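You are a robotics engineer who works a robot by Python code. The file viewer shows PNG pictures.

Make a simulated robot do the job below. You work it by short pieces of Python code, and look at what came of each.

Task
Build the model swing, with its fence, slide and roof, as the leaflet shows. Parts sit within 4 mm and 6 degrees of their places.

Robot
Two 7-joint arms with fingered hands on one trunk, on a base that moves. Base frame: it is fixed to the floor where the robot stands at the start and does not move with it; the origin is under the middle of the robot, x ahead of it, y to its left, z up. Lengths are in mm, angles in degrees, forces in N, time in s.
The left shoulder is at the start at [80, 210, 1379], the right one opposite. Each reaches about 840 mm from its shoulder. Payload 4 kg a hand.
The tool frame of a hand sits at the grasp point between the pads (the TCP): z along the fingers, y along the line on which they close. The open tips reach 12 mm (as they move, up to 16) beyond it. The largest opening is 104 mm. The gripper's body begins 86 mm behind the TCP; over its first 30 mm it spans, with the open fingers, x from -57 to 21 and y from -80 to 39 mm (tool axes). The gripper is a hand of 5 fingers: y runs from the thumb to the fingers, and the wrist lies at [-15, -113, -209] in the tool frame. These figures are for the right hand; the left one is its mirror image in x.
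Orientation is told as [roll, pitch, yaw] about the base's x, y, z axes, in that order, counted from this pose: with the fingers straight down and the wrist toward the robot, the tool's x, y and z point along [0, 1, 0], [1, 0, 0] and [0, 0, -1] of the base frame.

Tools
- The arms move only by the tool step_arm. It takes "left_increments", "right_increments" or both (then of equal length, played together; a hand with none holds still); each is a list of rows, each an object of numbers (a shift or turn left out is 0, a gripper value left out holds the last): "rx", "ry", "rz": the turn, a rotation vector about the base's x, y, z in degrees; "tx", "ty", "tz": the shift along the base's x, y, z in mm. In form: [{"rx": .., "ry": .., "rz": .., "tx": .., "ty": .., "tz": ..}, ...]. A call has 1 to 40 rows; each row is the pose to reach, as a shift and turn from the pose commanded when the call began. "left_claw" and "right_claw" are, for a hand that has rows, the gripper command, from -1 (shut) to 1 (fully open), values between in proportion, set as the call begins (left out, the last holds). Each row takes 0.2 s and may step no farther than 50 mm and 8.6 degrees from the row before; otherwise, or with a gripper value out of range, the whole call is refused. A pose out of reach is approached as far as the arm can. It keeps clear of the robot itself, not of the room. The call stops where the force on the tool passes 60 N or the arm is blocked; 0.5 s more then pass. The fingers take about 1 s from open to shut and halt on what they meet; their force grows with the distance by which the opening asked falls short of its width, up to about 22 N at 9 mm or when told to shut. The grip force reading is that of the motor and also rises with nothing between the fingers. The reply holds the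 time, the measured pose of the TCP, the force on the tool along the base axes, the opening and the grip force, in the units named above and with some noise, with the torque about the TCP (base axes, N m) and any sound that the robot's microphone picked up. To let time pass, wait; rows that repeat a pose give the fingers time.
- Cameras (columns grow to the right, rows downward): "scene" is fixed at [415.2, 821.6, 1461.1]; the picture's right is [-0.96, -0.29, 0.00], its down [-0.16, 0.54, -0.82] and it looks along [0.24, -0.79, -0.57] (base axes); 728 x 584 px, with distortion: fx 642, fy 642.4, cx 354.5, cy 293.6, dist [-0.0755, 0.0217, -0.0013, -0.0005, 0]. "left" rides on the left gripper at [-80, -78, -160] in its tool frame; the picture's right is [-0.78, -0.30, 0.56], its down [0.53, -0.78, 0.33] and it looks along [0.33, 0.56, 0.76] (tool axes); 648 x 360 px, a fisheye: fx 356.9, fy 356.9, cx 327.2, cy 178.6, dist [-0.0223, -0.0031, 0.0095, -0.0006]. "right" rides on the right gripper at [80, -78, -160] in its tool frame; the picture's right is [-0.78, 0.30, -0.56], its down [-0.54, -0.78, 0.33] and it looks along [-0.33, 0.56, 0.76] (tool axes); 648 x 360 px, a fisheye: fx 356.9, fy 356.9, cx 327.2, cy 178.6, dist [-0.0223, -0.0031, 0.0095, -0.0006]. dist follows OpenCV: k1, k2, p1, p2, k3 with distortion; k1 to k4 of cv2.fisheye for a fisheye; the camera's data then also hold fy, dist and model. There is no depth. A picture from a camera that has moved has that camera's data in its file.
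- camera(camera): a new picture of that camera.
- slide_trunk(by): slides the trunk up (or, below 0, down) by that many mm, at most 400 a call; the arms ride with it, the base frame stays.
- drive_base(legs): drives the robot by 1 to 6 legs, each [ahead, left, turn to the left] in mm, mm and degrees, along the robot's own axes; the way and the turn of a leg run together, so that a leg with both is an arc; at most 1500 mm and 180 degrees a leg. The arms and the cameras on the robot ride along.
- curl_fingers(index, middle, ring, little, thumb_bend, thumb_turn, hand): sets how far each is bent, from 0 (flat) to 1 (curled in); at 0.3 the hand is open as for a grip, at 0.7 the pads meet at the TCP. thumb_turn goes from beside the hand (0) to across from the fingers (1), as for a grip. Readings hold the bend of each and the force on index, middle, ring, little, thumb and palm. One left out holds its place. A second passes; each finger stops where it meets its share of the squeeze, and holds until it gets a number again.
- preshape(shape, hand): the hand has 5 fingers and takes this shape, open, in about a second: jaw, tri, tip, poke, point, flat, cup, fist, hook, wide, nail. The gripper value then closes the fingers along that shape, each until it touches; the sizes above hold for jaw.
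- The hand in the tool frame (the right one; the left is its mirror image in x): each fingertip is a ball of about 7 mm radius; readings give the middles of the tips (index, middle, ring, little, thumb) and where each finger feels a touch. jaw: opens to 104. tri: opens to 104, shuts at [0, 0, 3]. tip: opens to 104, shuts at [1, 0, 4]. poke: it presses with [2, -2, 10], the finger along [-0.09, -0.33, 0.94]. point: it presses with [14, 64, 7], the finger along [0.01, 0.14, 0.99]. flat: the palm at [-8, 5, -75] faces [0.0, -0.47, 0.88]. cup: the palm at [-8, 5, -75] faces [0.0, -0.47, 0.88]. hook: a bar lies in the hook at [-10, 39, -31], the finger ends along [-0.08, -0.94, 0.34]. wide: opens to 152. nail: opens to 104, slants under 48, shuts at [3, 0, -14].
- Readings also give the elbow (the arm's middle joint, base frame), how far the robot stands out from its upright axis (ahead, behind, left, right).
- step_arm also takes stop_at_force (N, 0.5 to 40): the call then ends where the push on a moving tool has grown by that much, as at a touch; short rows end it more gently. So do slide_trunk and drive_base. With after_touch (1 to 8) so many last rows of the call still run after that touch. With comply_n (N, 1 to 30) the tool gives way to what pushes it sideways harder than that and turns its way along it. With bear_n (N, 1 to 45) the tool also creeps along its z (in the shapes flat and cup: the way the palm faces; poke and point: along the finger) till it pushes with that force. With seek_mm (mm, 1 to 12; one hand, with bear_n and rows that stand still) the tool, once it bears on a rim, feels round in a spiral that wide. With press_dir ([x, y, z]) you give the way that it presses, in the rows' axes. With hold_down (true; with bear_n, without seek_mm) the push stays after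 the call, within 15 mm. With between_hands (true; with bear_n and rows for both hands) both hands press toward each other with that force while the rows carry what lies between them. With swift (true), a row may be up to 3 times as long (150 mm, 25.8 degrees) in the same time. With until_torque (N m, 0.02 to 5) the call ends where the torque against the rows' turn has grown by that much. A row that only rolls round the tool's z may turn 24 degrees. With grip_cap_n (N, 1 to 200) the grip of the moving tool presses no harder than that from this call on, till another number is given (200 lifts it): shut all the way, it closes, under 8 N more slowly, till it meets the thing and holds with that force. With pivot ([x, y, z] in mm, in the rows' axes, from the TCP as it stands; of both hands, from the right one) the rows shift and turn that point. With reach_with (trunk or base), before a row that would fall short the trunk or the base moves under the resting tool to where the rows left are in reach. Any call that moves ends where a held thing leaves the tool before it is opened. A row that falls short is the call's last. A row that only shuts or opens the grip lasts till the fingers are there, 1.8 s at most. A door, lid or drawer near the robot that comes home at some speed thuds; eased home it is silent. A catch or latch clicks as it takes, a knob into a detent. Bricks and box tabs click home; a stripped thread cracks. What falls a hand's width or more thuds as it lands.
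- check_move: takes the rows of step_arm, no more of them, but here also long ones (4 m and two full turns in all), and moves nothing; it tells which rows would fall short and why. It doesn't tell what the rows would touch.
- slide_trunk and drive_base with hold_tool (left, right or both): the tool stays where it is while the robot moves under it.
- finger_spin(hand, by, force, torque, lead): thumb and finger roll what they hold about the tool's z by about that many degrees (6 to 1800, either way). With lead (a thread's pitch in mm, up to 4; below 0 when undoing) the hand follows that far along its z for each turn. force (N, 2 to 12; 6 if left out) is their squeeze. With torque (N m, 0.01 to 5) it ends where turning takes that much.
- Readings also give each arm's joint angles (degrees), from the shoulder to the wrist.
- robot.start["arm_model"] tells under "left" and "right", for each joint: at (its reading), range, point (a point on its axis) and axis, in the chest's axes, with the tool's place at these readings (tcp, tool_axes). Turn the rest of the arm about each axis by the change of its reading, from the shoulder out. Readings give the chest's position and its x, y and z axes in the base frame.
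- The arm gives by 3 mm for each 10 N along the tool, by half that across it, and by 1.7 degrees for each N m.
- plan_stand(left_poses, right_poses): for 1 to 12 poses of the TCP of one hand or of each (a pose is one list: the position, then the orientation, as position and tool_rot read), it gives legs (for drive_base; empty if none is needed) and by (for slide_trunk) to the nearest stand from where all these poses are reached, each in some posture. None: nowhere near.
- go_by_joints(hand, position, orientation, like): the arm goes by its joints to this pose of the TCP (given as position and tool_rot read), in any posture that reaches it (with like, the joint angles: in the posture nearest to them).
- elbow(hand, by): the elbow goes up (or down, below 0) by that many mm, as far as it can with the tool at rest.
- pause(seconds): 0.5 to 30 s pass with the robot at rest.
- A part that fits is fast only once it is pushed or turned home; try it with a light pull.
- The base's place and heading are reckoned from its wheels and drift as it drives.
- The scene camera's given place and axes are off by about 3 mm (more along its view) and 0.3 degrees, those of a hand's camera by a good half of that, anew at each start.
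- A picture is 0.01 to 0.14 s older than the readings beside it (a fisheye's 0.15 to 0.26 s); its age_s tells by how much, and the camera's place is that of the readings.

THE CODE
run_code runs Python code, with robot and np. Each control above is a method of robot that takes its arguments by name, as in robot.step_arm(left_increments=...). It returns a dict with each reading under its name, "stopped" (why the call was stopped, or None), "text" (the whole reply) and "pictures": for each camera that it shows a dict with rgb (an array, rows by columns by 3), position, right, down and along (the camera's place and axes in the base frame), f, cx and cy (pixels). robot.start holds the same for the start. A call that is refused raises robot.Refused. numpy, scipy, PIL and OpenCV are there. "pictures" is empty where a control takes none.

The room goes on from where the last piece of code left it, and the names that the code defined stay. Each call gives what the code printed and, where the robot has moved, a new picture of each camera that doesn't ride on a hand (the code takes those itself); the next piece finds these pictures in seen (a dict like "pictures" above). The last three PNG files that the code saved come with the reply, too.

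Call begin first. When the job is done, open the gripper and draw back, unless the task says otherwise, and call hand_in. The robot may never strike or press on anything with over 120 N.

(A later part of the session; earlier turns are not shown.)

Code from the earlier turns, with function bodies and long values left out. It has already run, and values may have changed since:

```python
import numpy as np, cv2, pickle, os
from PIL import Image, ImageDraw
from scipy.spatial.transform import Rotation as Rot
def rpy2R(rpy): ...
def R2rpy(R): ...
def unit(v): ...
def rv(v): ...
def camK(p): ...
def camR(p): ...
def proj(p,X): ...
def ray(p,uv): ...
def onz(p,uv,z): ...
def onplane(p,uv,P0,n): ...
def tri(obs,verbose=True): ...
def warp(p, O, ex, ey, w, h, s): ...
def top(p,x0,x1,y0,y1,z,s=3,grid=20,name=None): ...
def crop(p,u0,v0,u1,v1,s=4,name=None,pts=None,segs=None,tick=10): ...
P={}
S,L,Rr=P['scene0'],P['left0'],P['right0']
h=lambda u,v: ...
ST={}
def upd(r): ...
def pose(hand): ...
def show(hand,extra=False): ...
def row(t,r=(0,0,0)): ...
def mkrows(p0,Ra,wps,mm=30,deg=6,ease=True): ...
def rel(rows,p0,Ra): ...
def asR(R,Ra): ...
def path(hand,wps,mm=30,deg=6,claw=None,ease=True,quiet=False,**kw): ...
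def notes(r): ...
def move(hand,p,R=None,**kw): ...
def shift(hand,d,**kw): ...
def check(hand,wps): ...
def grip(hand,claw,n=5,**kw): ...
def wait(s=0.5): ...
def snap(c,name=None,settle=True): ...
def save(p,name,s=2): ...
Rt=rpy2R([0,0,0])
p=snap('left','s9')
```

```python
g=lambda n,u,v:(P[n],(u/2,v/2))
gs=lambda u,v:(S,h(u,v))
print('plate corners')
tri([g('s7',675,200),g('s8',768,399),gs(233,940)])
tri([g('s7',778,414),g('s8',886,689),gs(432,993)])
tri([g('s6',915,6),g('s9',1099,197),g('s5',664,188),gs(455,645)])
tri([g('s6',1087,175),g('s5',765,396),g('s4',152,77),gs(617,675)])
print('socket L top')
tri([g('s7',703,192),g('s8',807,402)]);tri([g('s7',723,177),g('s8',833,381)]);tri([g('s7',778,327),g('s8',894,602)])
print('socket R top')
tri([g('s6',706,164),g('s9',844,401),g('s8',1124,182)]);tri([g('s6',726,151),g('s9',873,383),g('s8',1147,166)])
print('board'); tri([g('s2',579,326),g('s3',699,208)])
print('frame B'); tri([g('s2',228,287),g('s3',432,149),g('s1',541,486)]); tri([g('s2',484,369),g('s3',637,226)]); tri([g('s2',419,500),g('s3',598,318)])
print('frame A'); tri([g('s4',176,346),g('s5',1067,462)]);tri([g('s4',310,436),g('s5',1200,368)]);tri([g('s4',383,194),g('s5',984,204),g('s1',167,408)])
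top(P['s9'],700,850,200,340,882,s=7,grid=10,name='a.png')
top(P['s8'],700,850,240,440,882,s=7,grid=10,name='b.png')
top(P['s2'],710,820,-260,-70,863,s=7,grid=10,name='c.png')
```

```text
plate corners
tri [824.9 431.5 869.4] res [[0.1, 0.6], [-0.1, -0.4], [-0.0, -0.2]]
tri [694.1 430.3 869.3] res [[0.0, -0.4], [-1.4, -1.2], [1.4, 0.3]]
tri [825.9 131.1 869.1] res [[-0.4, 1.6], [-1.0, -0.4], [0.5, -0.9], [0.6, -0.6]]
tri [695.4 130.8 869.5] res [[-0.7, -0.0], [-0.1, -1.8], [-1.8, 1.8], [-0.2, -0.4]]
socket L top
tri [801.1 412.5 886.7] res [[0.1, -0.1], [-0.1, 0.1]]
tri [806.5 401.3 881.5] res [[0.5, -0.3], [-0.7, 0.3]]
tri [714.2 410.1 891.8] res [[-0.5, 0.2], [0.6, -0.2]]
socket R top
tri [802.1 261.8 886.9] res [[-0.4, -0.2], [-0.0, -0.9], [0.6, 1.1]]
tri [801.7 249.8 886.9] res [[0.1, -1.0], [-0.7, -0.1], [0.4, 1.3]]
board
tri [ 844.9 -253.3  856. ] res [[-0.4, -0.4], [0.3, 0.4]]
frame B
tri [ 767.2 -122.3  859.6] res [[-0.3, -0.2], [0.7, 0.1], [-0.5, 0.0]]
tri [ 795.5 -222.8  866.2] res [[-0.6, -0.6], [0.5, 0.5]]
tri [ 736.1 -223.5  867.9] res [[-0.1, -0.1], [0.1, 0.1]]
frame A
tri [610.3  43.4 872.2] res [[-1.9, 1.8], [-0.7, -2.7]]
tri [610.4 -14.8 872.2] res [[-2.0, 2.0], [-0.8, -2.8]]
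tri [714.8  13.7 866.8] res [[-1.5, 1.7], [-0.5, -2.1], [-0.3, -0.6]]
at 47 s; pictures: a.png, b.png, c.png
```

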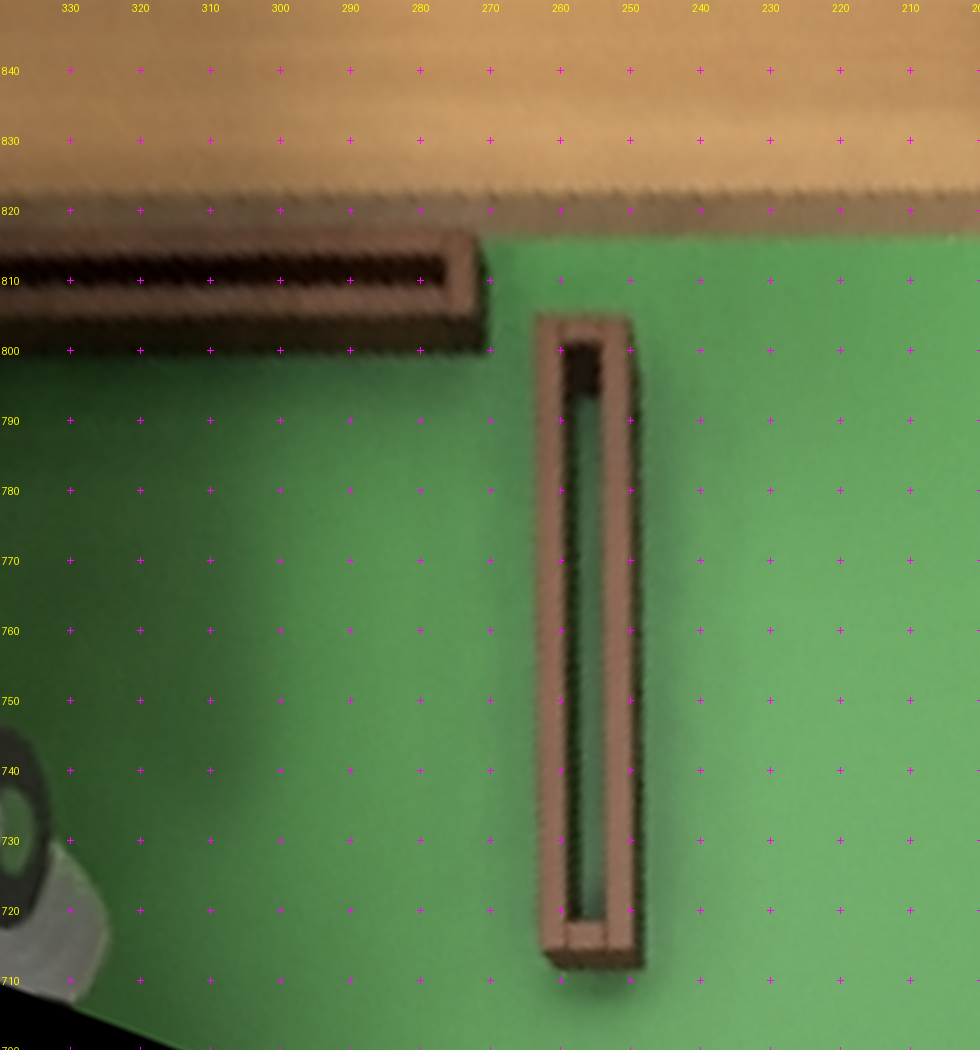

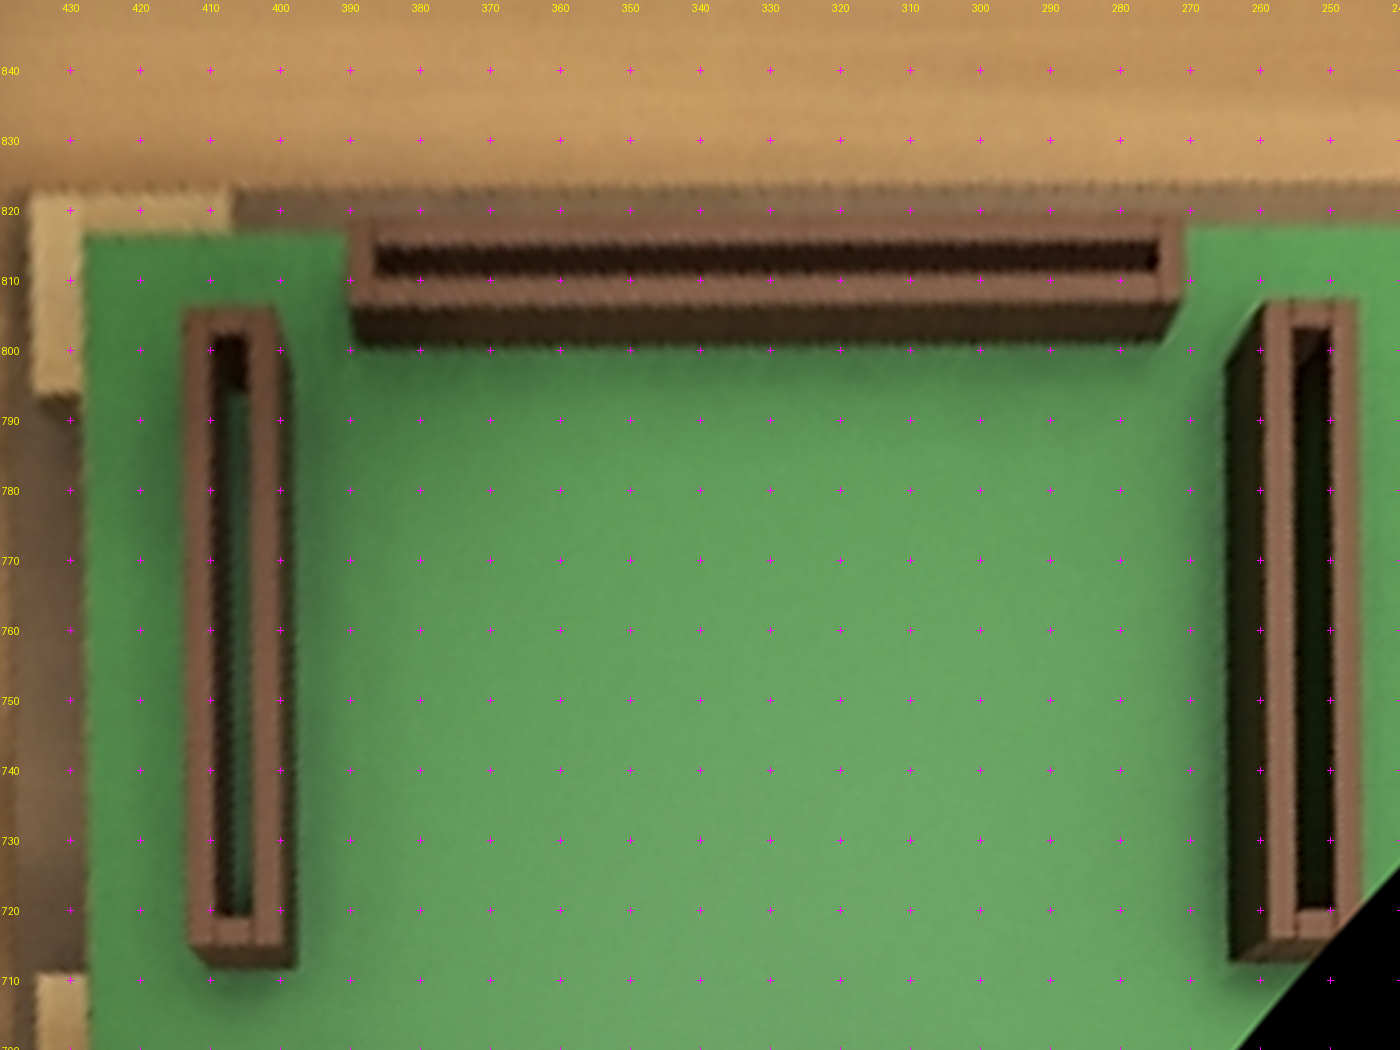

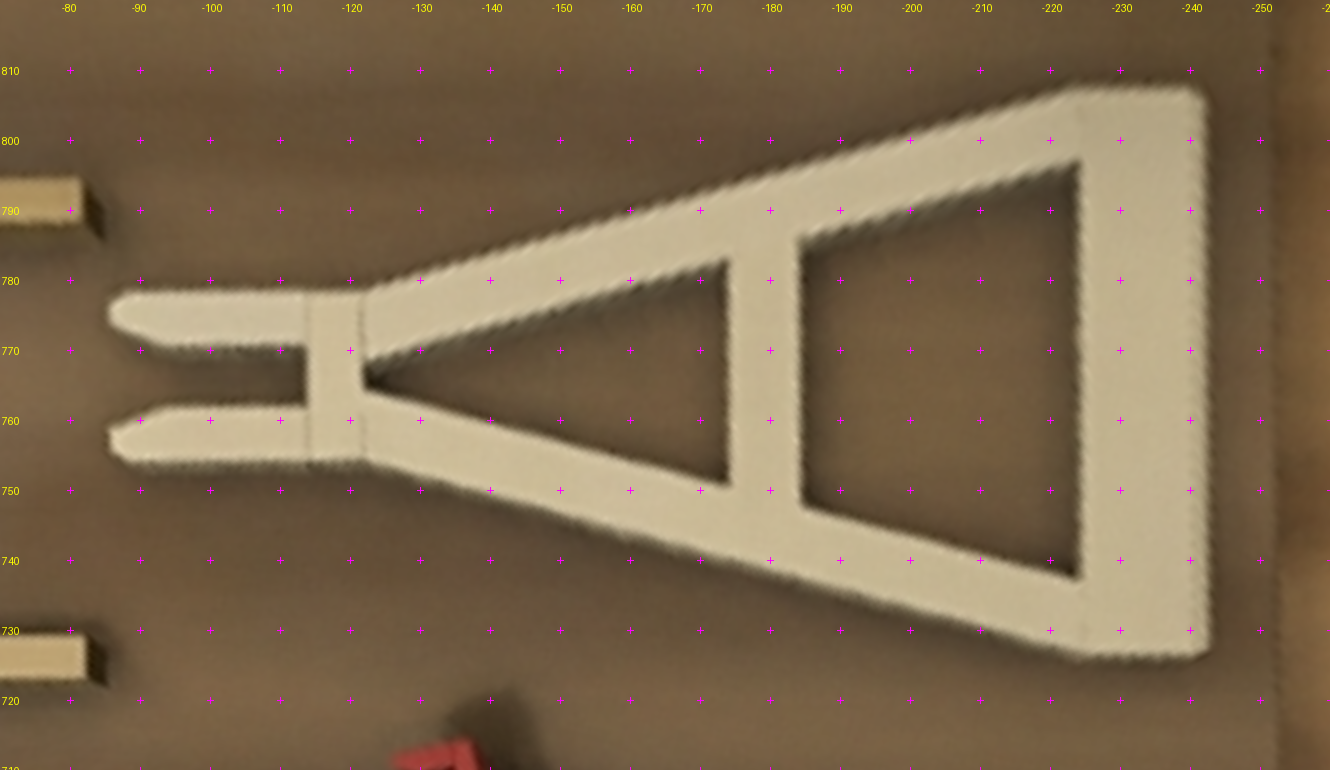

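```python
lib3 = r'''
from scipy.optimize import least_squares
AM=robot.start['arm_model']
def _m(h):
    m=AM[h]; return np.array(m['at']),np.array(m['range']),np.array(m['point']),np.array([unit(a) for a in m['axis']]),np.array(m['tcp']),np.array(m['tool_axes']).T
KM={h:_m(h) for h in ('left','right')}
def rod(a,t):
    K=np.array([[0,-a[2],a[1]],[a[2],0,-a[0]],[-a[1],a[0],0]]); return np.eye(3)+np.sin(t)*K+(1-np.cos(t))*K@K
def fk(h,q,full=False):
    at,rg,pt,ax,tcp,Rt=KM[h]; R=np.eye(3); t=np.zeros(3); pts=[]; axs=[]
    for i in range(7):
        pts.append(R@pt[i]+t); axs.append(R@ax[i])
        Ri=rod(ax[i],np.radians(q[i]-at[i])); t=R@(pt[i]-Ri@pt[i])+t; R=R@Ri
    if full: return R@tcp+t,R@Rt,np.array(pts),np.array(axs)
    return R@tcp+t,R@Rt
def chest():
    return np.array(ST['chest position'],float),np.array(ST['chest axes'],float).T
def ik1(h,p,R,q0,it=60,center=0.0):
    rg=KM[h][1]; q=np.array(q0,float); lo,hi=rg[:,0]+2,rg[:,1]-2; mid=(lo+hi)/2; half=(hi-lo)/2
    for k in range(it):
        pp,RR,pts,axs=fk(h,q,True)
        e=np.r_[(p-pp)/200,Rot.from_matrix(R@RR.T).as_rotvec()]
        J=np.r_[np.cross(axs,pp-pts).T/200,axs.T]
        if np.linalg.norm(e)<1e-3 and (center==0 or k>it-2): break
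        act=np.ones(7)
        for _ in range(3):
            Ja=J*act; Ji=Ja.T@np.linalg.inv(Ja@Ja.T+1e-3*np.eye(6)); dq=np.degrees(Ji@e)
            if center and k<it-8: dq+=(np.eye(7)-Ji@Ja)@(-center*((q-mid)/half)**5*act)
            bad=((q+dq>hi)&(q>=hi-1e-6))|((q+dq<lo)&(q<=lo+1e-6))
            if not bad.any(): break
            act[bad]=0
        dq*=min(1,20/max(1e-9,abs(dq).max())); q=np.clip(q+dq,lo,hi)
    pp,RR=fk(h,q); return q,np.linalg.norm(p-pp),np.degrees(Rot.from_matrix(R@RR.T).magnitude())
def ik(h,p,R,ch=None,yaw=0,n=10,q0=None,seed=0):
    if ch is None: c,Rc=chest()
    else: c,Rc=np.array(ch,float),rv([0,0,yaw])
    R=asR(R,None); pl=Rc.T@(np.array(p,float)-c); Rl=Rc.T@R; rg=KM[h][1]; rs=np.random.RandomState(seed); out=[]
    for i in range(n):
        qs=(q0 if q0 is not None else ST[h+'_joint angles']) if i==0 else rs.uniform([-50,0,-70,30,-160,-100,-170],[50,80,70,120,160,100,170])
        q,e,a=ik1(h,pl,Rl,qs,center=10)
        if e<2 and a<1:
            mg=np.minimum(q-rg[:,0],rg[:,1]-q).min(); el=Rc@fk(h,q,True)[2][3]+c
            if not any(abs(q-o[1]).max()<25 for o in out): out.append((mg,q,el))
    return sorted(out,key=lambda o:-o[0])
def Raxes(y,z):
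    z=unit(z); y=np.array(y,float); y=unit(y-z*(y@z)); return np.array([np.cross(y,z),y,z]).T
def ikshow(name,h,p,R,**kw):
    o=ik(h,p,R,**kw); print(name,h,'NONE' if not o else '')
    for mg,q,el in o[:3]: print('     margin %.0f'%mg,q.round(),'elbow',el.round())
'''
open('lib3.py','w').write(lib3); exec(lib3)
c,Rc=chest()
for hd in ('left','right'):
    p,R=fk(hd,ST[hd+'_joint angles']); print(Rc@p+c,R2rpy(Rc@R),pose(hd)[0])
import time; t=time.time()
ch=[170,120,1250]
ikshow('fence place','left',[811,331,915],[0,0,0],ch=ch)
ikshow('frameB pick','right',[767,-112,870],[0,0,0],ch=ch)
ikshow('frameA pick L','left',[730,14,870],[0,0,90],ch=ch)
ikshow('frameA pick R','right',[730,14,870],[0,0,-90],ch=ch)
ikshow('frameR place','right',[760,256,1000],[90,0,0],ch=ch)
ikshow('frameL place','left',[760,406,1000],[-90,0,0],ch=ch)
ikshow('swing pick','left',[680,400,880],[0,0,0],ch=ch)
ikshow('swing place','left',[750,365,915],Raxes([0,0,-1],[1,0,0]),ch=ch)
ikshow('swing place','right',[750,297,915],Raxes([0,0,-1],[1,0,0]),ch=ch)
ikshow('slide pick','right',[650,-120,880],[0,0,65],ch=ch)
ikshow('slide place','right',[760,200,915],[0,0,0],ch=ch)
ikshow('roof place','left',[760,331,1040],[0,0,0],ch=ch)
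ikshow('beam pick','left',[570,170,865],[0,0,0],ch=ch)
print(time.time()-t)
```

```text
[758.8 301.7 963.3] [ 0.2 -8.3  0. ] [761.1 300.1 960.5]
[ 558.1 -230.4 1021.4] [-0.3  0.1 -0.1] [ 561.  -230.9 1019.7]
fence place left 
     margin 52 [ 39.  72. -93.  70.  50. -52.  43.] elbow [ 458.  524. 1161.]
     margin 51 [-32.  57.  69.  70. -32. -64. -34.] elbow [ 448.  183. 1082.]
     margin 44 [-16.  43.  32.  70. -12. -71. -15.] elbow [ 428.  267. 1018.]
frameB pick right 
     margin 50 [-34.  45.  68.  78. -21. -65. -36.] elbow [ 409.   41. 1033.]
     margin 49 [ 48.  66. -98.  78.  42. -49.  46.] elbow [ 419. -307. 1133.]
     margin 47 [ 21.  30. -24.  78.  10. -68.   3.] elbow [ 370. -146.  982.]
frameA pick L left NONE
frameA pick R right 
     margin 36 [-48.  71.  93.  43.  63.  79. -78.] elbow [ 424.  134. 1156.]
     margin 29 [-47.  64.  74.  43. -98. -86.  99.] elbow [ 417.  118. 1114.]
     margin 13 [ -35.   52.   26.   43.  -56. -102.  103.] elbow [ 427.   45. 1051.]
frameR place right 
     margin 58 [ 17.  49. -84.  60.  26.  16. 114.] elbow [ 455. -176. 1051.]
     margin 58 [-21.  28.   4.  60.  91. -35.  -3.] elbow [360. -44. 975.]
     margin 43 [  16.   60. -104.   60. -113.  -25.  -89.] elbow [ 494. -182. 1106.]
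frameL place left 
     margin 23 [ 30.  44.  15.  36.  79. -92. -11.] elbow [ 418.  424. 1021.]
     margin 21 [  56.   63. -101.   36.    2.   71.  151.] elbow [ 383.  564. 1120.]
     margin 16 [  51.   73. -131.   36. -143.  -74.  -39.] elbow [ 418.  565. 1174.]
swing pick left 
     margin 39 [  67.   71. -108.   97.   40.  -48.   50.] elbow [ 340.  600. 1158.]
     margin 38 [-38.  33.  74.  97.  -9. -77. -42.] elbow [362. 215. 997.]
     margin 38 [ 11.  15.   4.  97.   8. -77. -15.] elbow [308. 340. 956.]
swing place left 
     margin 37 [  66.   52. -110.   97.    2.  -46. -114.] elbow [ 329.  558. 1073.]
     margin 33 [-55.  59. 114.  97.   1. -51.  99.] elbow [ 381.  106. 1102.]
     margin 29 [-66.  25.  91.  97.   3. -50. 143.] elbow [282. 204. 979.]
swing place right 
     margin 40 [-32.  58. -74.  42.   2. -69. -89.] elbow [ 472.   25. 1087.]
     margin 40 [-63.  46.  24.  42. 117.  54.  64.] elbow [ 332.   95. 1029.]
     margin 40 [-38.  50. -45.  42. -19. -67. -99.] elbow [ 431.   33. 1046.]
slide pick right 
     margin 41 [ 66.  58. -88.  82. -92.  64. 124.] elbow [ 333. -331. 1092.]
     margin 29 [  60.   84. -118.   82.  -53.   39.  114.] elbow [ 383. -357. 1231.]
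     margin 28 [ 55.  36. -53.  82.  62. -87. -62.] elbow [ 329. -235. 1000.]
slide place right 
     margin 48 [ -4.  74. -91.  60.  41. -67.  75.] elbow [ 536.  -91. 1168.]
     margin 44 [-63.  62.  69.  59. -62. -56.  12.] elbow [ 349.  151. 1101.]
     margin 43 [-41.  46.  13.  60. -28. -72.  30.] elbow [ 398.   46. 1029.]
roof place left 
     margin 36 [-40.  73.  73.  89. -47. -79. -43.] elbow [ 455.  133. 1159.]
     margin 31 [-42.  93.  93.  89. 117.  63. 125.] elbow [ 456.  114. 1267.]
     margin 30 [  47.   94.  -95.   89. -113.   59. -129.] elbow [ 438.  561. 1276.]
beam pick left 
     margin 36 [-54.   0.  19. 110. -20. -79.  33.] elbow [232. 341. 950.]
     margin 36 [-23.   0. -12. 110. -20. -79.  33.] elbow [232. 341. 950.]
     margin 32 [  33.   58. -113.  110.   15.  -83.   92.] elbow [ 455.  485. 1098.]
7.968501806259155
at 47 s; pictures: none, as the robot has not moved
```

```python
move('left',[520,230,1030],[0,0,0])
move('right',[520,-230,1030],[0,0,0])
r=upd(robot.drive_base(legs=[[170,120,0]])); print(r['text'])
```

```text
left pos [520.6, 231.8, 1031.2] rot [0.1, 0.1, -0.1] F [-0.2, -0.3, 0.5] T [-0.01, -0.01, -0.01] w 103.9 gf 0.1 ff [0.1, 0.0, 0.0, 0.1, 0.0, 0.1] stopped None
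   err 2.2 mm 0.2 deg
   >> left joints allow a turn about the tool's z of: [190.0, -190.0]
right pos [520.0, -230.3, 1030.7] rot [0.3, -0.3, 0.0] F [-0.4, 0.0, -0.4] T [0.03, 0.0, 0.0] w 103.5 gf 0.0 ff [0.0, 0.0, 0.1, 0.0, 0.0, 0.1] stopped None
   err 0.8 mm 0.4 deg
   >> right joints allow a turn about the tool's z of: [190.0, -190.0]
time_s: 53.0
left_position: [689.2, 351.5, 1031.4]
left_tool_rot: [0.1, 0.1, 0.0]
left_force: [0.6, 0.0, 0.0]
left_ft_torque: [-0.01, -0.01, 0.0]
left_gripper_width: 103.9
left_grasp_force: 0.0
left_shape: jaw
left_bend: [0.3, 0.3, 0.3, 0.3, 0.3, 0.97]
left_finger forces: [0.1, 0.1, 0.0, 0.0, 0.0, 0.1]
left_fingertips: [[-6.6, 58.3, 3.1], [11.2, 58.6, 2.6], [28.1, 59.7, -0.1], [43.7, 56.8, -18.6], [0.2, -59.2, 1.7]]
left_joint angles: [4.2, 31.8, 2.4, 106.6, 2.8, -101.5, -5.4]
left_elbow: [388.6, 341.5, 1003.9]
right_position: [692.0, -109.1, 1030.9]
right_tool_rot: [0.3, -0.2, 0.2]
right_force: [-1.0, -0.5, 0.2]
right_ft_torque: [-0.04, -0.01, -0.03]
right_gripper_width: 103.5
right_grasp_force: 0.0
right_shape: jaw
right_bend: [0.3, 0.3, 0.3, 0.3, 0.3, 0.97]
right_finger forces: [0.0, 0.0, 0.0, 0.0, 0.0, 0.1]
right_fingertips: [[6.5, 58.2, 3.2], [-11.0, 58.7, 4.4], [-28.0, 59.1, 0.0], [-42.7, 56.6, -18.8], [-0.1, -58.5, 2.7]]
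right_joint angles: [22.5, 33.2, -20.2, 106.6, 12.3, -99.8, 4.7]
right_elbow: [384.8, -153.0, 1010.2]
trunk travel left (down, up): [-645.0, 195.0]
robot x, y, heading: [171.4, 120.0, 0.2]
stands out: [597.0, 270.0, 293.0, 327.0]
chest position: [175.0, 118.6, 1271.3]
chest axes: [[1.0, 0.0034, -0.0028], [-0.0034, 1.0, 0.0], [0.0028, 0.0, 1.0]]
at 53 s; pictures: scene
```

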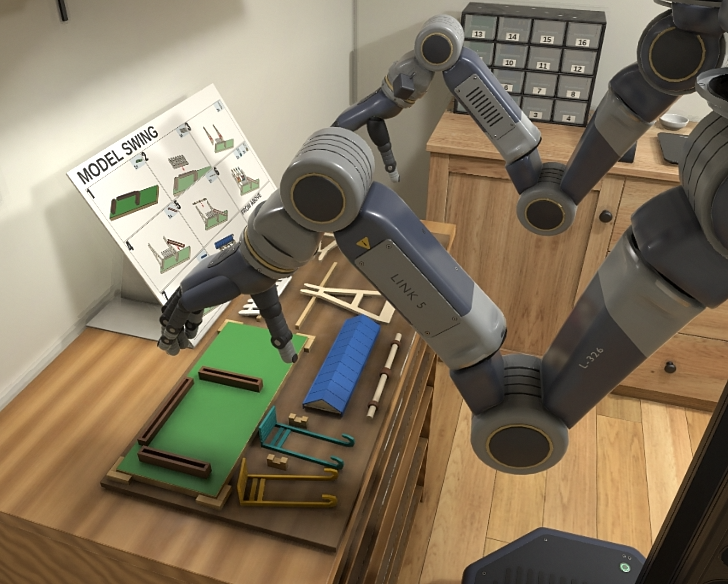

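```python
A=[];B=[];C=[]
for i in range(8):
    r=wait(); A.append(np.r_[r['left_position'],r['left_tool_rot']])
    p=robot.camera(camera='left')['pictures']['left']; B.append(np.r_[p['position'],p['along']*57.3,p['right']*57.3])
np.set_printoptions(precision=2)
print(np.std(A,0),np.mean(A,0)); print(np.std(B,0),np.mean(B,0))
print(list(robot.camera(camera='left').keys()))
for sh in ['tri','tip','nail']:
    r=upd(robot.preshape(shape=sh,hand='left')); print(sh); show('left',True); notes(r)
    for cl in ([0,-0.3,-0.5,-0.7,-0.9,-1] if sh=='nail' else [-0.5,-0.9]):
        r=upd(robot.step_arm(left_increments=[row([0,0,0])]*4,left_claw=cl)); print(cl,r['left_gripper_width'],r['left_fingertips'],r['left_bend'])
        if cl==-0.5:
            a=crop(snap('scene'),140,180,340,400,3,tick=0); b=crop(snap('left'),200,80,440,300,3,tick=0)
            im=Image.new('RGB',(1320,660)); im.paste(a,(0,0)); im.paste(b,(600,0)); im.save(sh+'.png')
```

```text
[0.1  0.03 0.1  0.   0.   0.  ] [ 689.05  351.21 1031.32    0.1     0.1     0.  ]
[0.13 0.03 0.08 0.01 0.   0.01 0.01 0.   0.  ] [ 612.46  270.71 1190.89   31.74   19.3   -43.63  -16.93  -44.43  -31.97]
['stopped', 'text', 'taken', 'pictures']
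tri
left pos [689.0, 351.2, 1031.4] rot [0.1, 0.1, 0.0] F [-0.6, 0.1, 0.4] T [0.02, 0.01, 0.01] w 102.0 gf 0.1 ff [0.0, 0.0, 0.0, 0.1, 0.0, 0.0] stopped None
  tips [[-7.9, 58.1, 3.1], [9.5, 59.4, 3.2], [24.9, -6.5, -51.1], [35.2, -8.5, -55.0], [0.2, -59.2, 1.7]] bend [0.31, 0.3, 0.93, 0.92, 0.3, 0.97] q [4.2, 31.8, 2.4, 106.6, 2.8, -101.4, -5.4] elbow [388.6, 341.5, 1003.9] chest [174.6, 118.3, 1271.3]
-0.5 24.6 [[-8.6, 20.2, 3.5], [8.9, 20.4, 3.6], [25.2, -7.3, -56.1], [37.3, -9.0, -63.0], [-0.3, -20.9, 2.9]] [0.6, 0.61, 0.95, 0.96, 0.61, 1.0]
-0.9 4.3 [[-8.9, 8.2, 3.3], [9.3, 8.8, 4.0], [25.4, -7.2, -55.0], [36.0, -8.1, -61.4], [-0.5, -9.8, 3.4]] [0.68, 0.68, 0.95, 0.96, 0.68, 1.0]
tip
left pos [689.0, 351.2, 1031.4] rot [0.1, 0.1, 0.0] F [0.0, -0.7, -0.2] T [0.01, 0.03, 0.04] w 92.3 gf 0.1 ff [0.0, 0.0, 0.0, 0.0, 0.0, 0.0] stopped None
  tips [[-0.9, 56.9, 3.5], [9.3, -4.3, -46.2], [25.4, -7.2, -55.0], [36.0, -8.1, -61.4], [-0.5, -58.7, 1.9]] bend [0.32, 0.92, 0.95, 0.96, 0.3, 1.0] q [4.2, 31.8, 2.4, 106.6, 2.8, -101.4, -5.4] elbow [388.6, 341.5, 1003.9] chest [174.7, 118.3, 1271.3]
-0.5 24.6 [[0.4, 19.6, 3.7], [9.3, -3.5, -47.3], [25.4, -7.2, -55.0], [37.0, -8.1, -61.8], [0.4, -21.1, 2.6]] [0.6, 0.93, 0.95, 0.96, 0.61, 1.0]
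-0.9 5.5 [[-0.4, 8.7, 4.2], [9.3, -3.5, -47.3], [25.1, -7.4, -56.1], [36.2, -7.9, -61.8], [-0.3, -11.4, 2.6]] [0.68, 0.93, 0.95, 0.96, 0.69, 1.0]
nail
left pos [689.0, 351.2, 1031.4] rot [0.1, 0.1, 0.0] F [0.3, 0.5, 0.8] T [0.03, 0.04, 0.01] w 93.0 gf 0.0 ff [0.1, 0.1, 0.1, 0.1, 0.0, 0.1] stopped None
  tips [[0.1, 53.4, 5.0], [9.3, -3.5, -47.3], [25.1, -7.4, -56.1], [36.2, -7.9, -61.8], [0.0, -57.6, 2.4]] bend [0.33, 0.93, 0.95, 0.96, 0.35, 0.98] q [4.2, 31.8, 2.4, 106.6, 2.8, -101.4, -5.4] elbow [388.6, 341.5, 1003.9] chest [174.7, 118.3, 1271.3]
0 52.0 [[-0.8, 33.2, -11.2], [9.3, -3.5, -47.3], [25.4, -6.7, -55.3], [37.7, -7.9, -62.1], [-0.2, -32.7, -11.7]] [0.57, 0.93, 0.95, 0.96, 0.38, 1.0]
-0.3 37.0 [[-2.1, 26.3, -13.6], [9.3, -3.5, -47.3], [25.4, -6.7, -55.3], [36.1, -7.9, -61.7], [-1.8, -26.6, -14.7]] [0.66, 0.93, 0.95, 0.96, 0.46, 1.0]
-0.5 26.0 [[-1.6, 19.6, -12.6], [9.3, -3.5, -47.3], [25.4, -6.7, -55.3], [36.1, -7.9, -61.7], [-1.4, -21.1, -14.4]] [0.71, 0.93, 0.95, 0.96, 0.5, 1.0]
-0.7 16.4 [[-3.1, 15.3, -13.5], [9.3, -3.5, -47.3], [25.4, -6.7, -55.3], [36.4, -7.9, -61.7], [-2.9, -16.1, -15.9]] [0.73, 0.93, 0.95, 0.96, 0.5, 1.0]
-0.9 5.8 [[-4.5, 10.4, -13.3], [8.8, -4.6, -47.4], [25.3, -7.3, -56.2], [35.7, -8.7, -61.8], [-3.0, -11.0, -15.4]] [0.74, 0.93, 0.95, 0.96, 0.5, 1.0]
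-1 0.0 [[-4.6, 3.3, -14.1], [8.0, -4.2, -55.4], [25.2, -6.8, -61.7], [35.5, -8.0, -66.3], [-1.9, -6.4, -15.2]] [0.77, 0.98, 1.0, 1.0, 0.52, 1.0]
at 80 s; pictures: scene, tri.png, tip.png, nail.png
```

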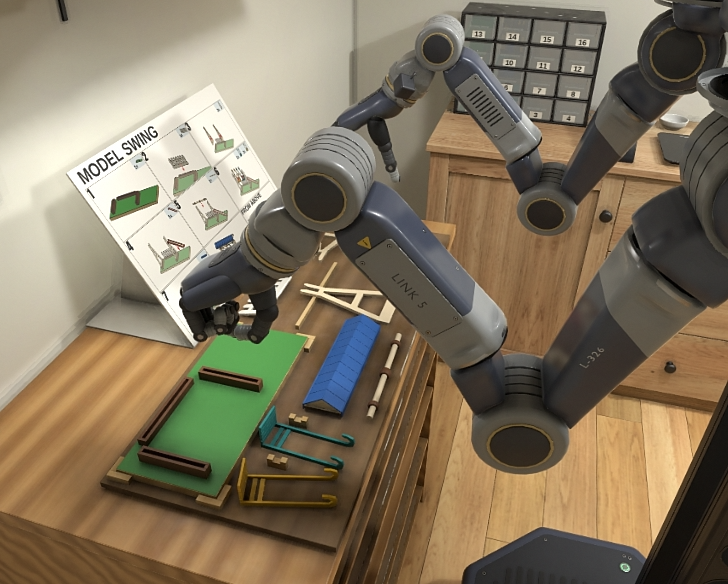

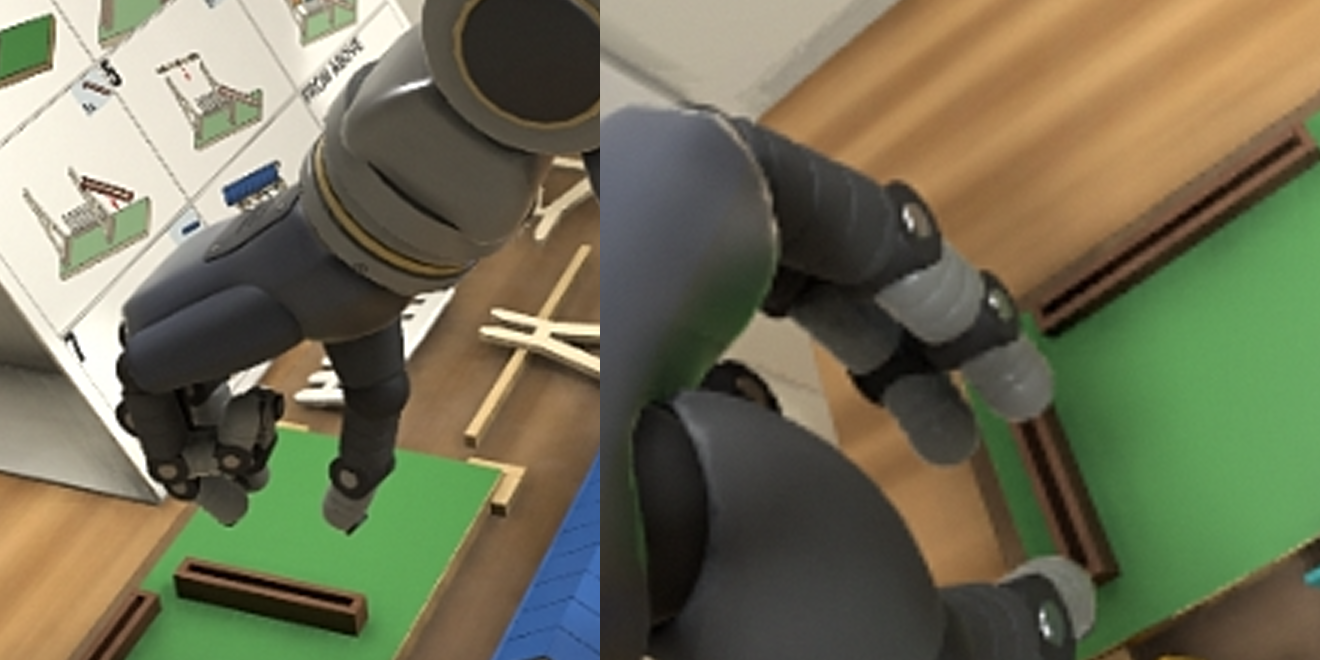

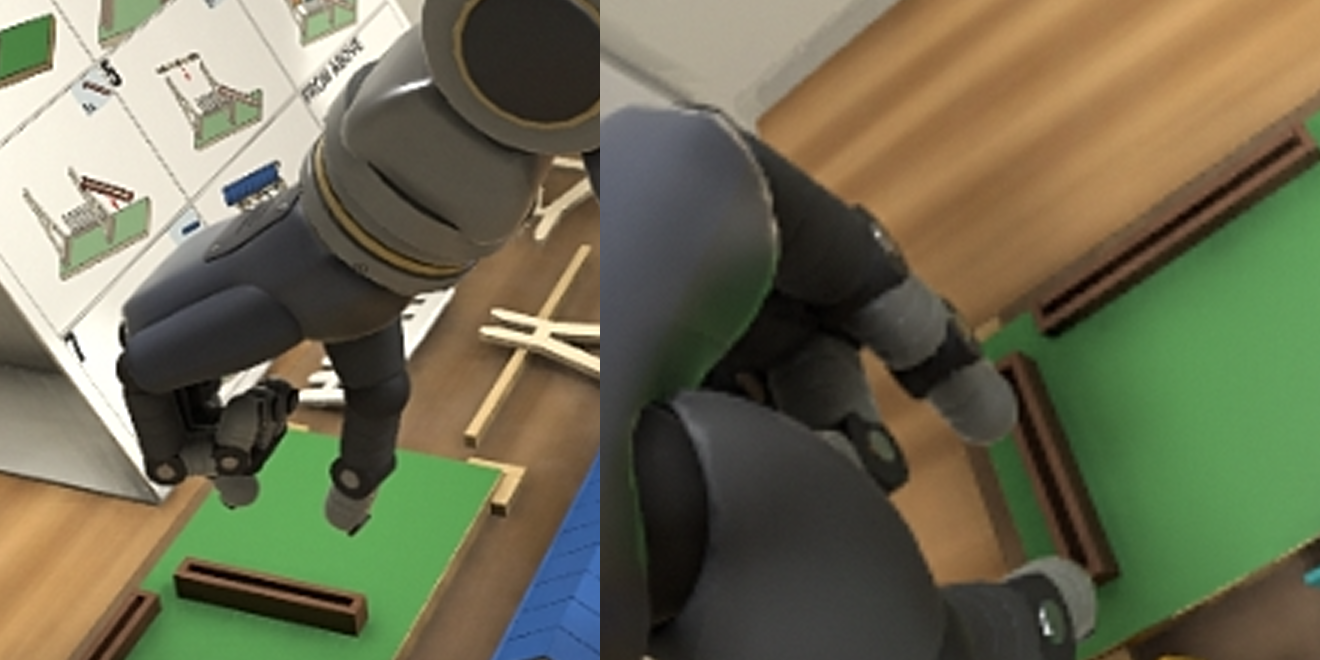

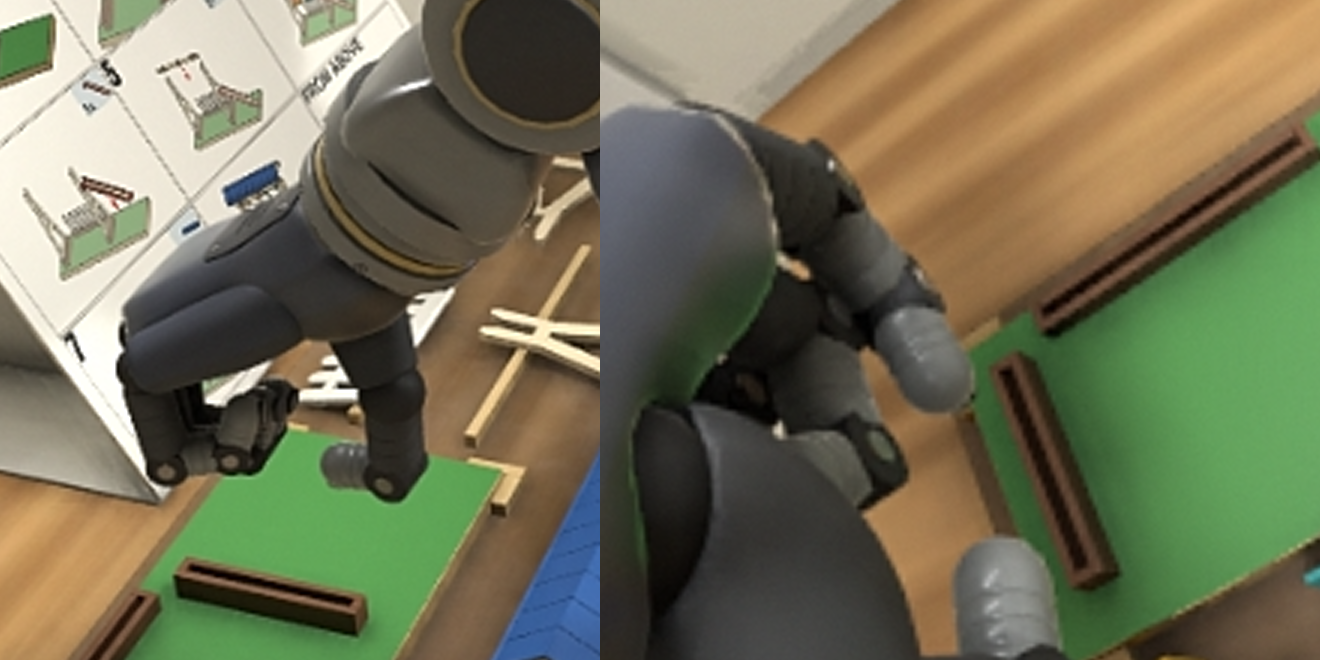

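```python
np.set_printoptions(precision=1)
grip('left',0.5); upd(robot.preshape(shape='tip',hand='left')); upd(robot.preshape(shape='tip',hand='right'))
move('right',[660,-260,1030],[0,0,0],quiet=True)
Lp=[([780,200,980],[0,-10,0]),([760,130,990],[0,-15,-30]),([770,120,990],[20,-20,10]),([740,210,990],[-25,-10,0]),([740,90,950],[0,0,0])]
ims=[]
for i,(p_,r_) in enumerate(Lp):
    move('left',p_,r_,quiet=True); ims.append(snap('left','cl%d'%i)['rgb'])
move('left',[660,380,1030],[0,0,0],quiet=True)
Rp=[([780,-140,980],[0,-10,0]),([760,-90,990],[0,-15,30]),([770,-60,990],[-20,-20,-10]),([740,-130,990],[25,-10,0]),([740,-10,950],[0,0,0])]
for i,(p_,r_) in enumerate(Rp):
    move('right',p_,r_,quiet=True); ims.append(snap('right','cr%d'%i)['rgb'])
Image.fromarray(np.hstack([np.vstack(ims[:5]),np.vstack(ims[5:])])).save('a.png')
print(ST['robot x, y, heading'])
```

```text
left pos [689.0, 351.2, 1031.4] rot [0.1, 0.1, 0.0] F [0.0, -0.2, -0.3] T [0.01, -0.02, 0.0] w 77.4 gf 0.0 ff [0.0, 0.0, 0.1, 0.0, 0.0, 0.0] stopped None
   >> left joints allow a turn about the tool's z of: [190.0, -190.0]
   >> right joints allow a turn about the tool's z of: [210.0, -170.0]
left pos [780.6, 203.4, 980.5] rot [0.2, -9.7, 0.2] F [-0.8, -0.5, 0.3] T [-0.01, 0.01, -0.01] w 97.4 gf 0.0 ff [0.0, 0.0, 0.0, 0.1, 0.0, 0.1] stopped None
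   err 3.5 mm 0.4 deg
   >> left joints allow a turn about the tool's z of: [140.0, -130.0]
   >> left joints allow a turn about the tool's z of: [140.0, -170.0]
   >> left joints allow a turn about the tool's z of: [150.0, -60.0]
   >> left joints allow a turn about the tool's z of: [180.0, -190.0]
   >> left joints allow a turn about the tool's z of: [120.0, -90.0]
left pos [658.3, 376.1, 1030.0] rot [-0.3, 0.0, 0.1] F [-0.2, 0.7, 0.2] T [-0.01, -0.01, 0.03] w 97.4 gf 0.1 ff [0.0, 0.0, 0.0, 0.0, 0.0, 0.0] stopped None
   err 4.3 mm 0.3 deg
   >> left joints allow a turn about the tool's z of: [200.0, -200.0]
   >> right joints allow a turn about the tool's z of: [160.0, -130.0]
right pos [758.2, -88.9, 992.2] rot [0.1, -14.8, 29.7] F [0.8, 1.0, -0.9] T [-0.01, -0.03, 0.01] w 97.7 gf 0.1 ff [0.1, 0.0, 0.0, 0.0, 0.1, 0.0] stopped None
   err 3.0 mm 0.4 deg
   >> right joints allow a turn about the tool's z of: [220.0, -150.0]
   >> right joints allow a turn about the tool's z of: [140.0, -210.0]
   >> right joints allow a turn about the tool's z of: [200.0, -150.0]
   >> right joints allow a turn about the tool's z of: [140.0, -140.0]
[171.3, 119.9, 0.2]
at 132 s; pictures: scene, a.png
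```

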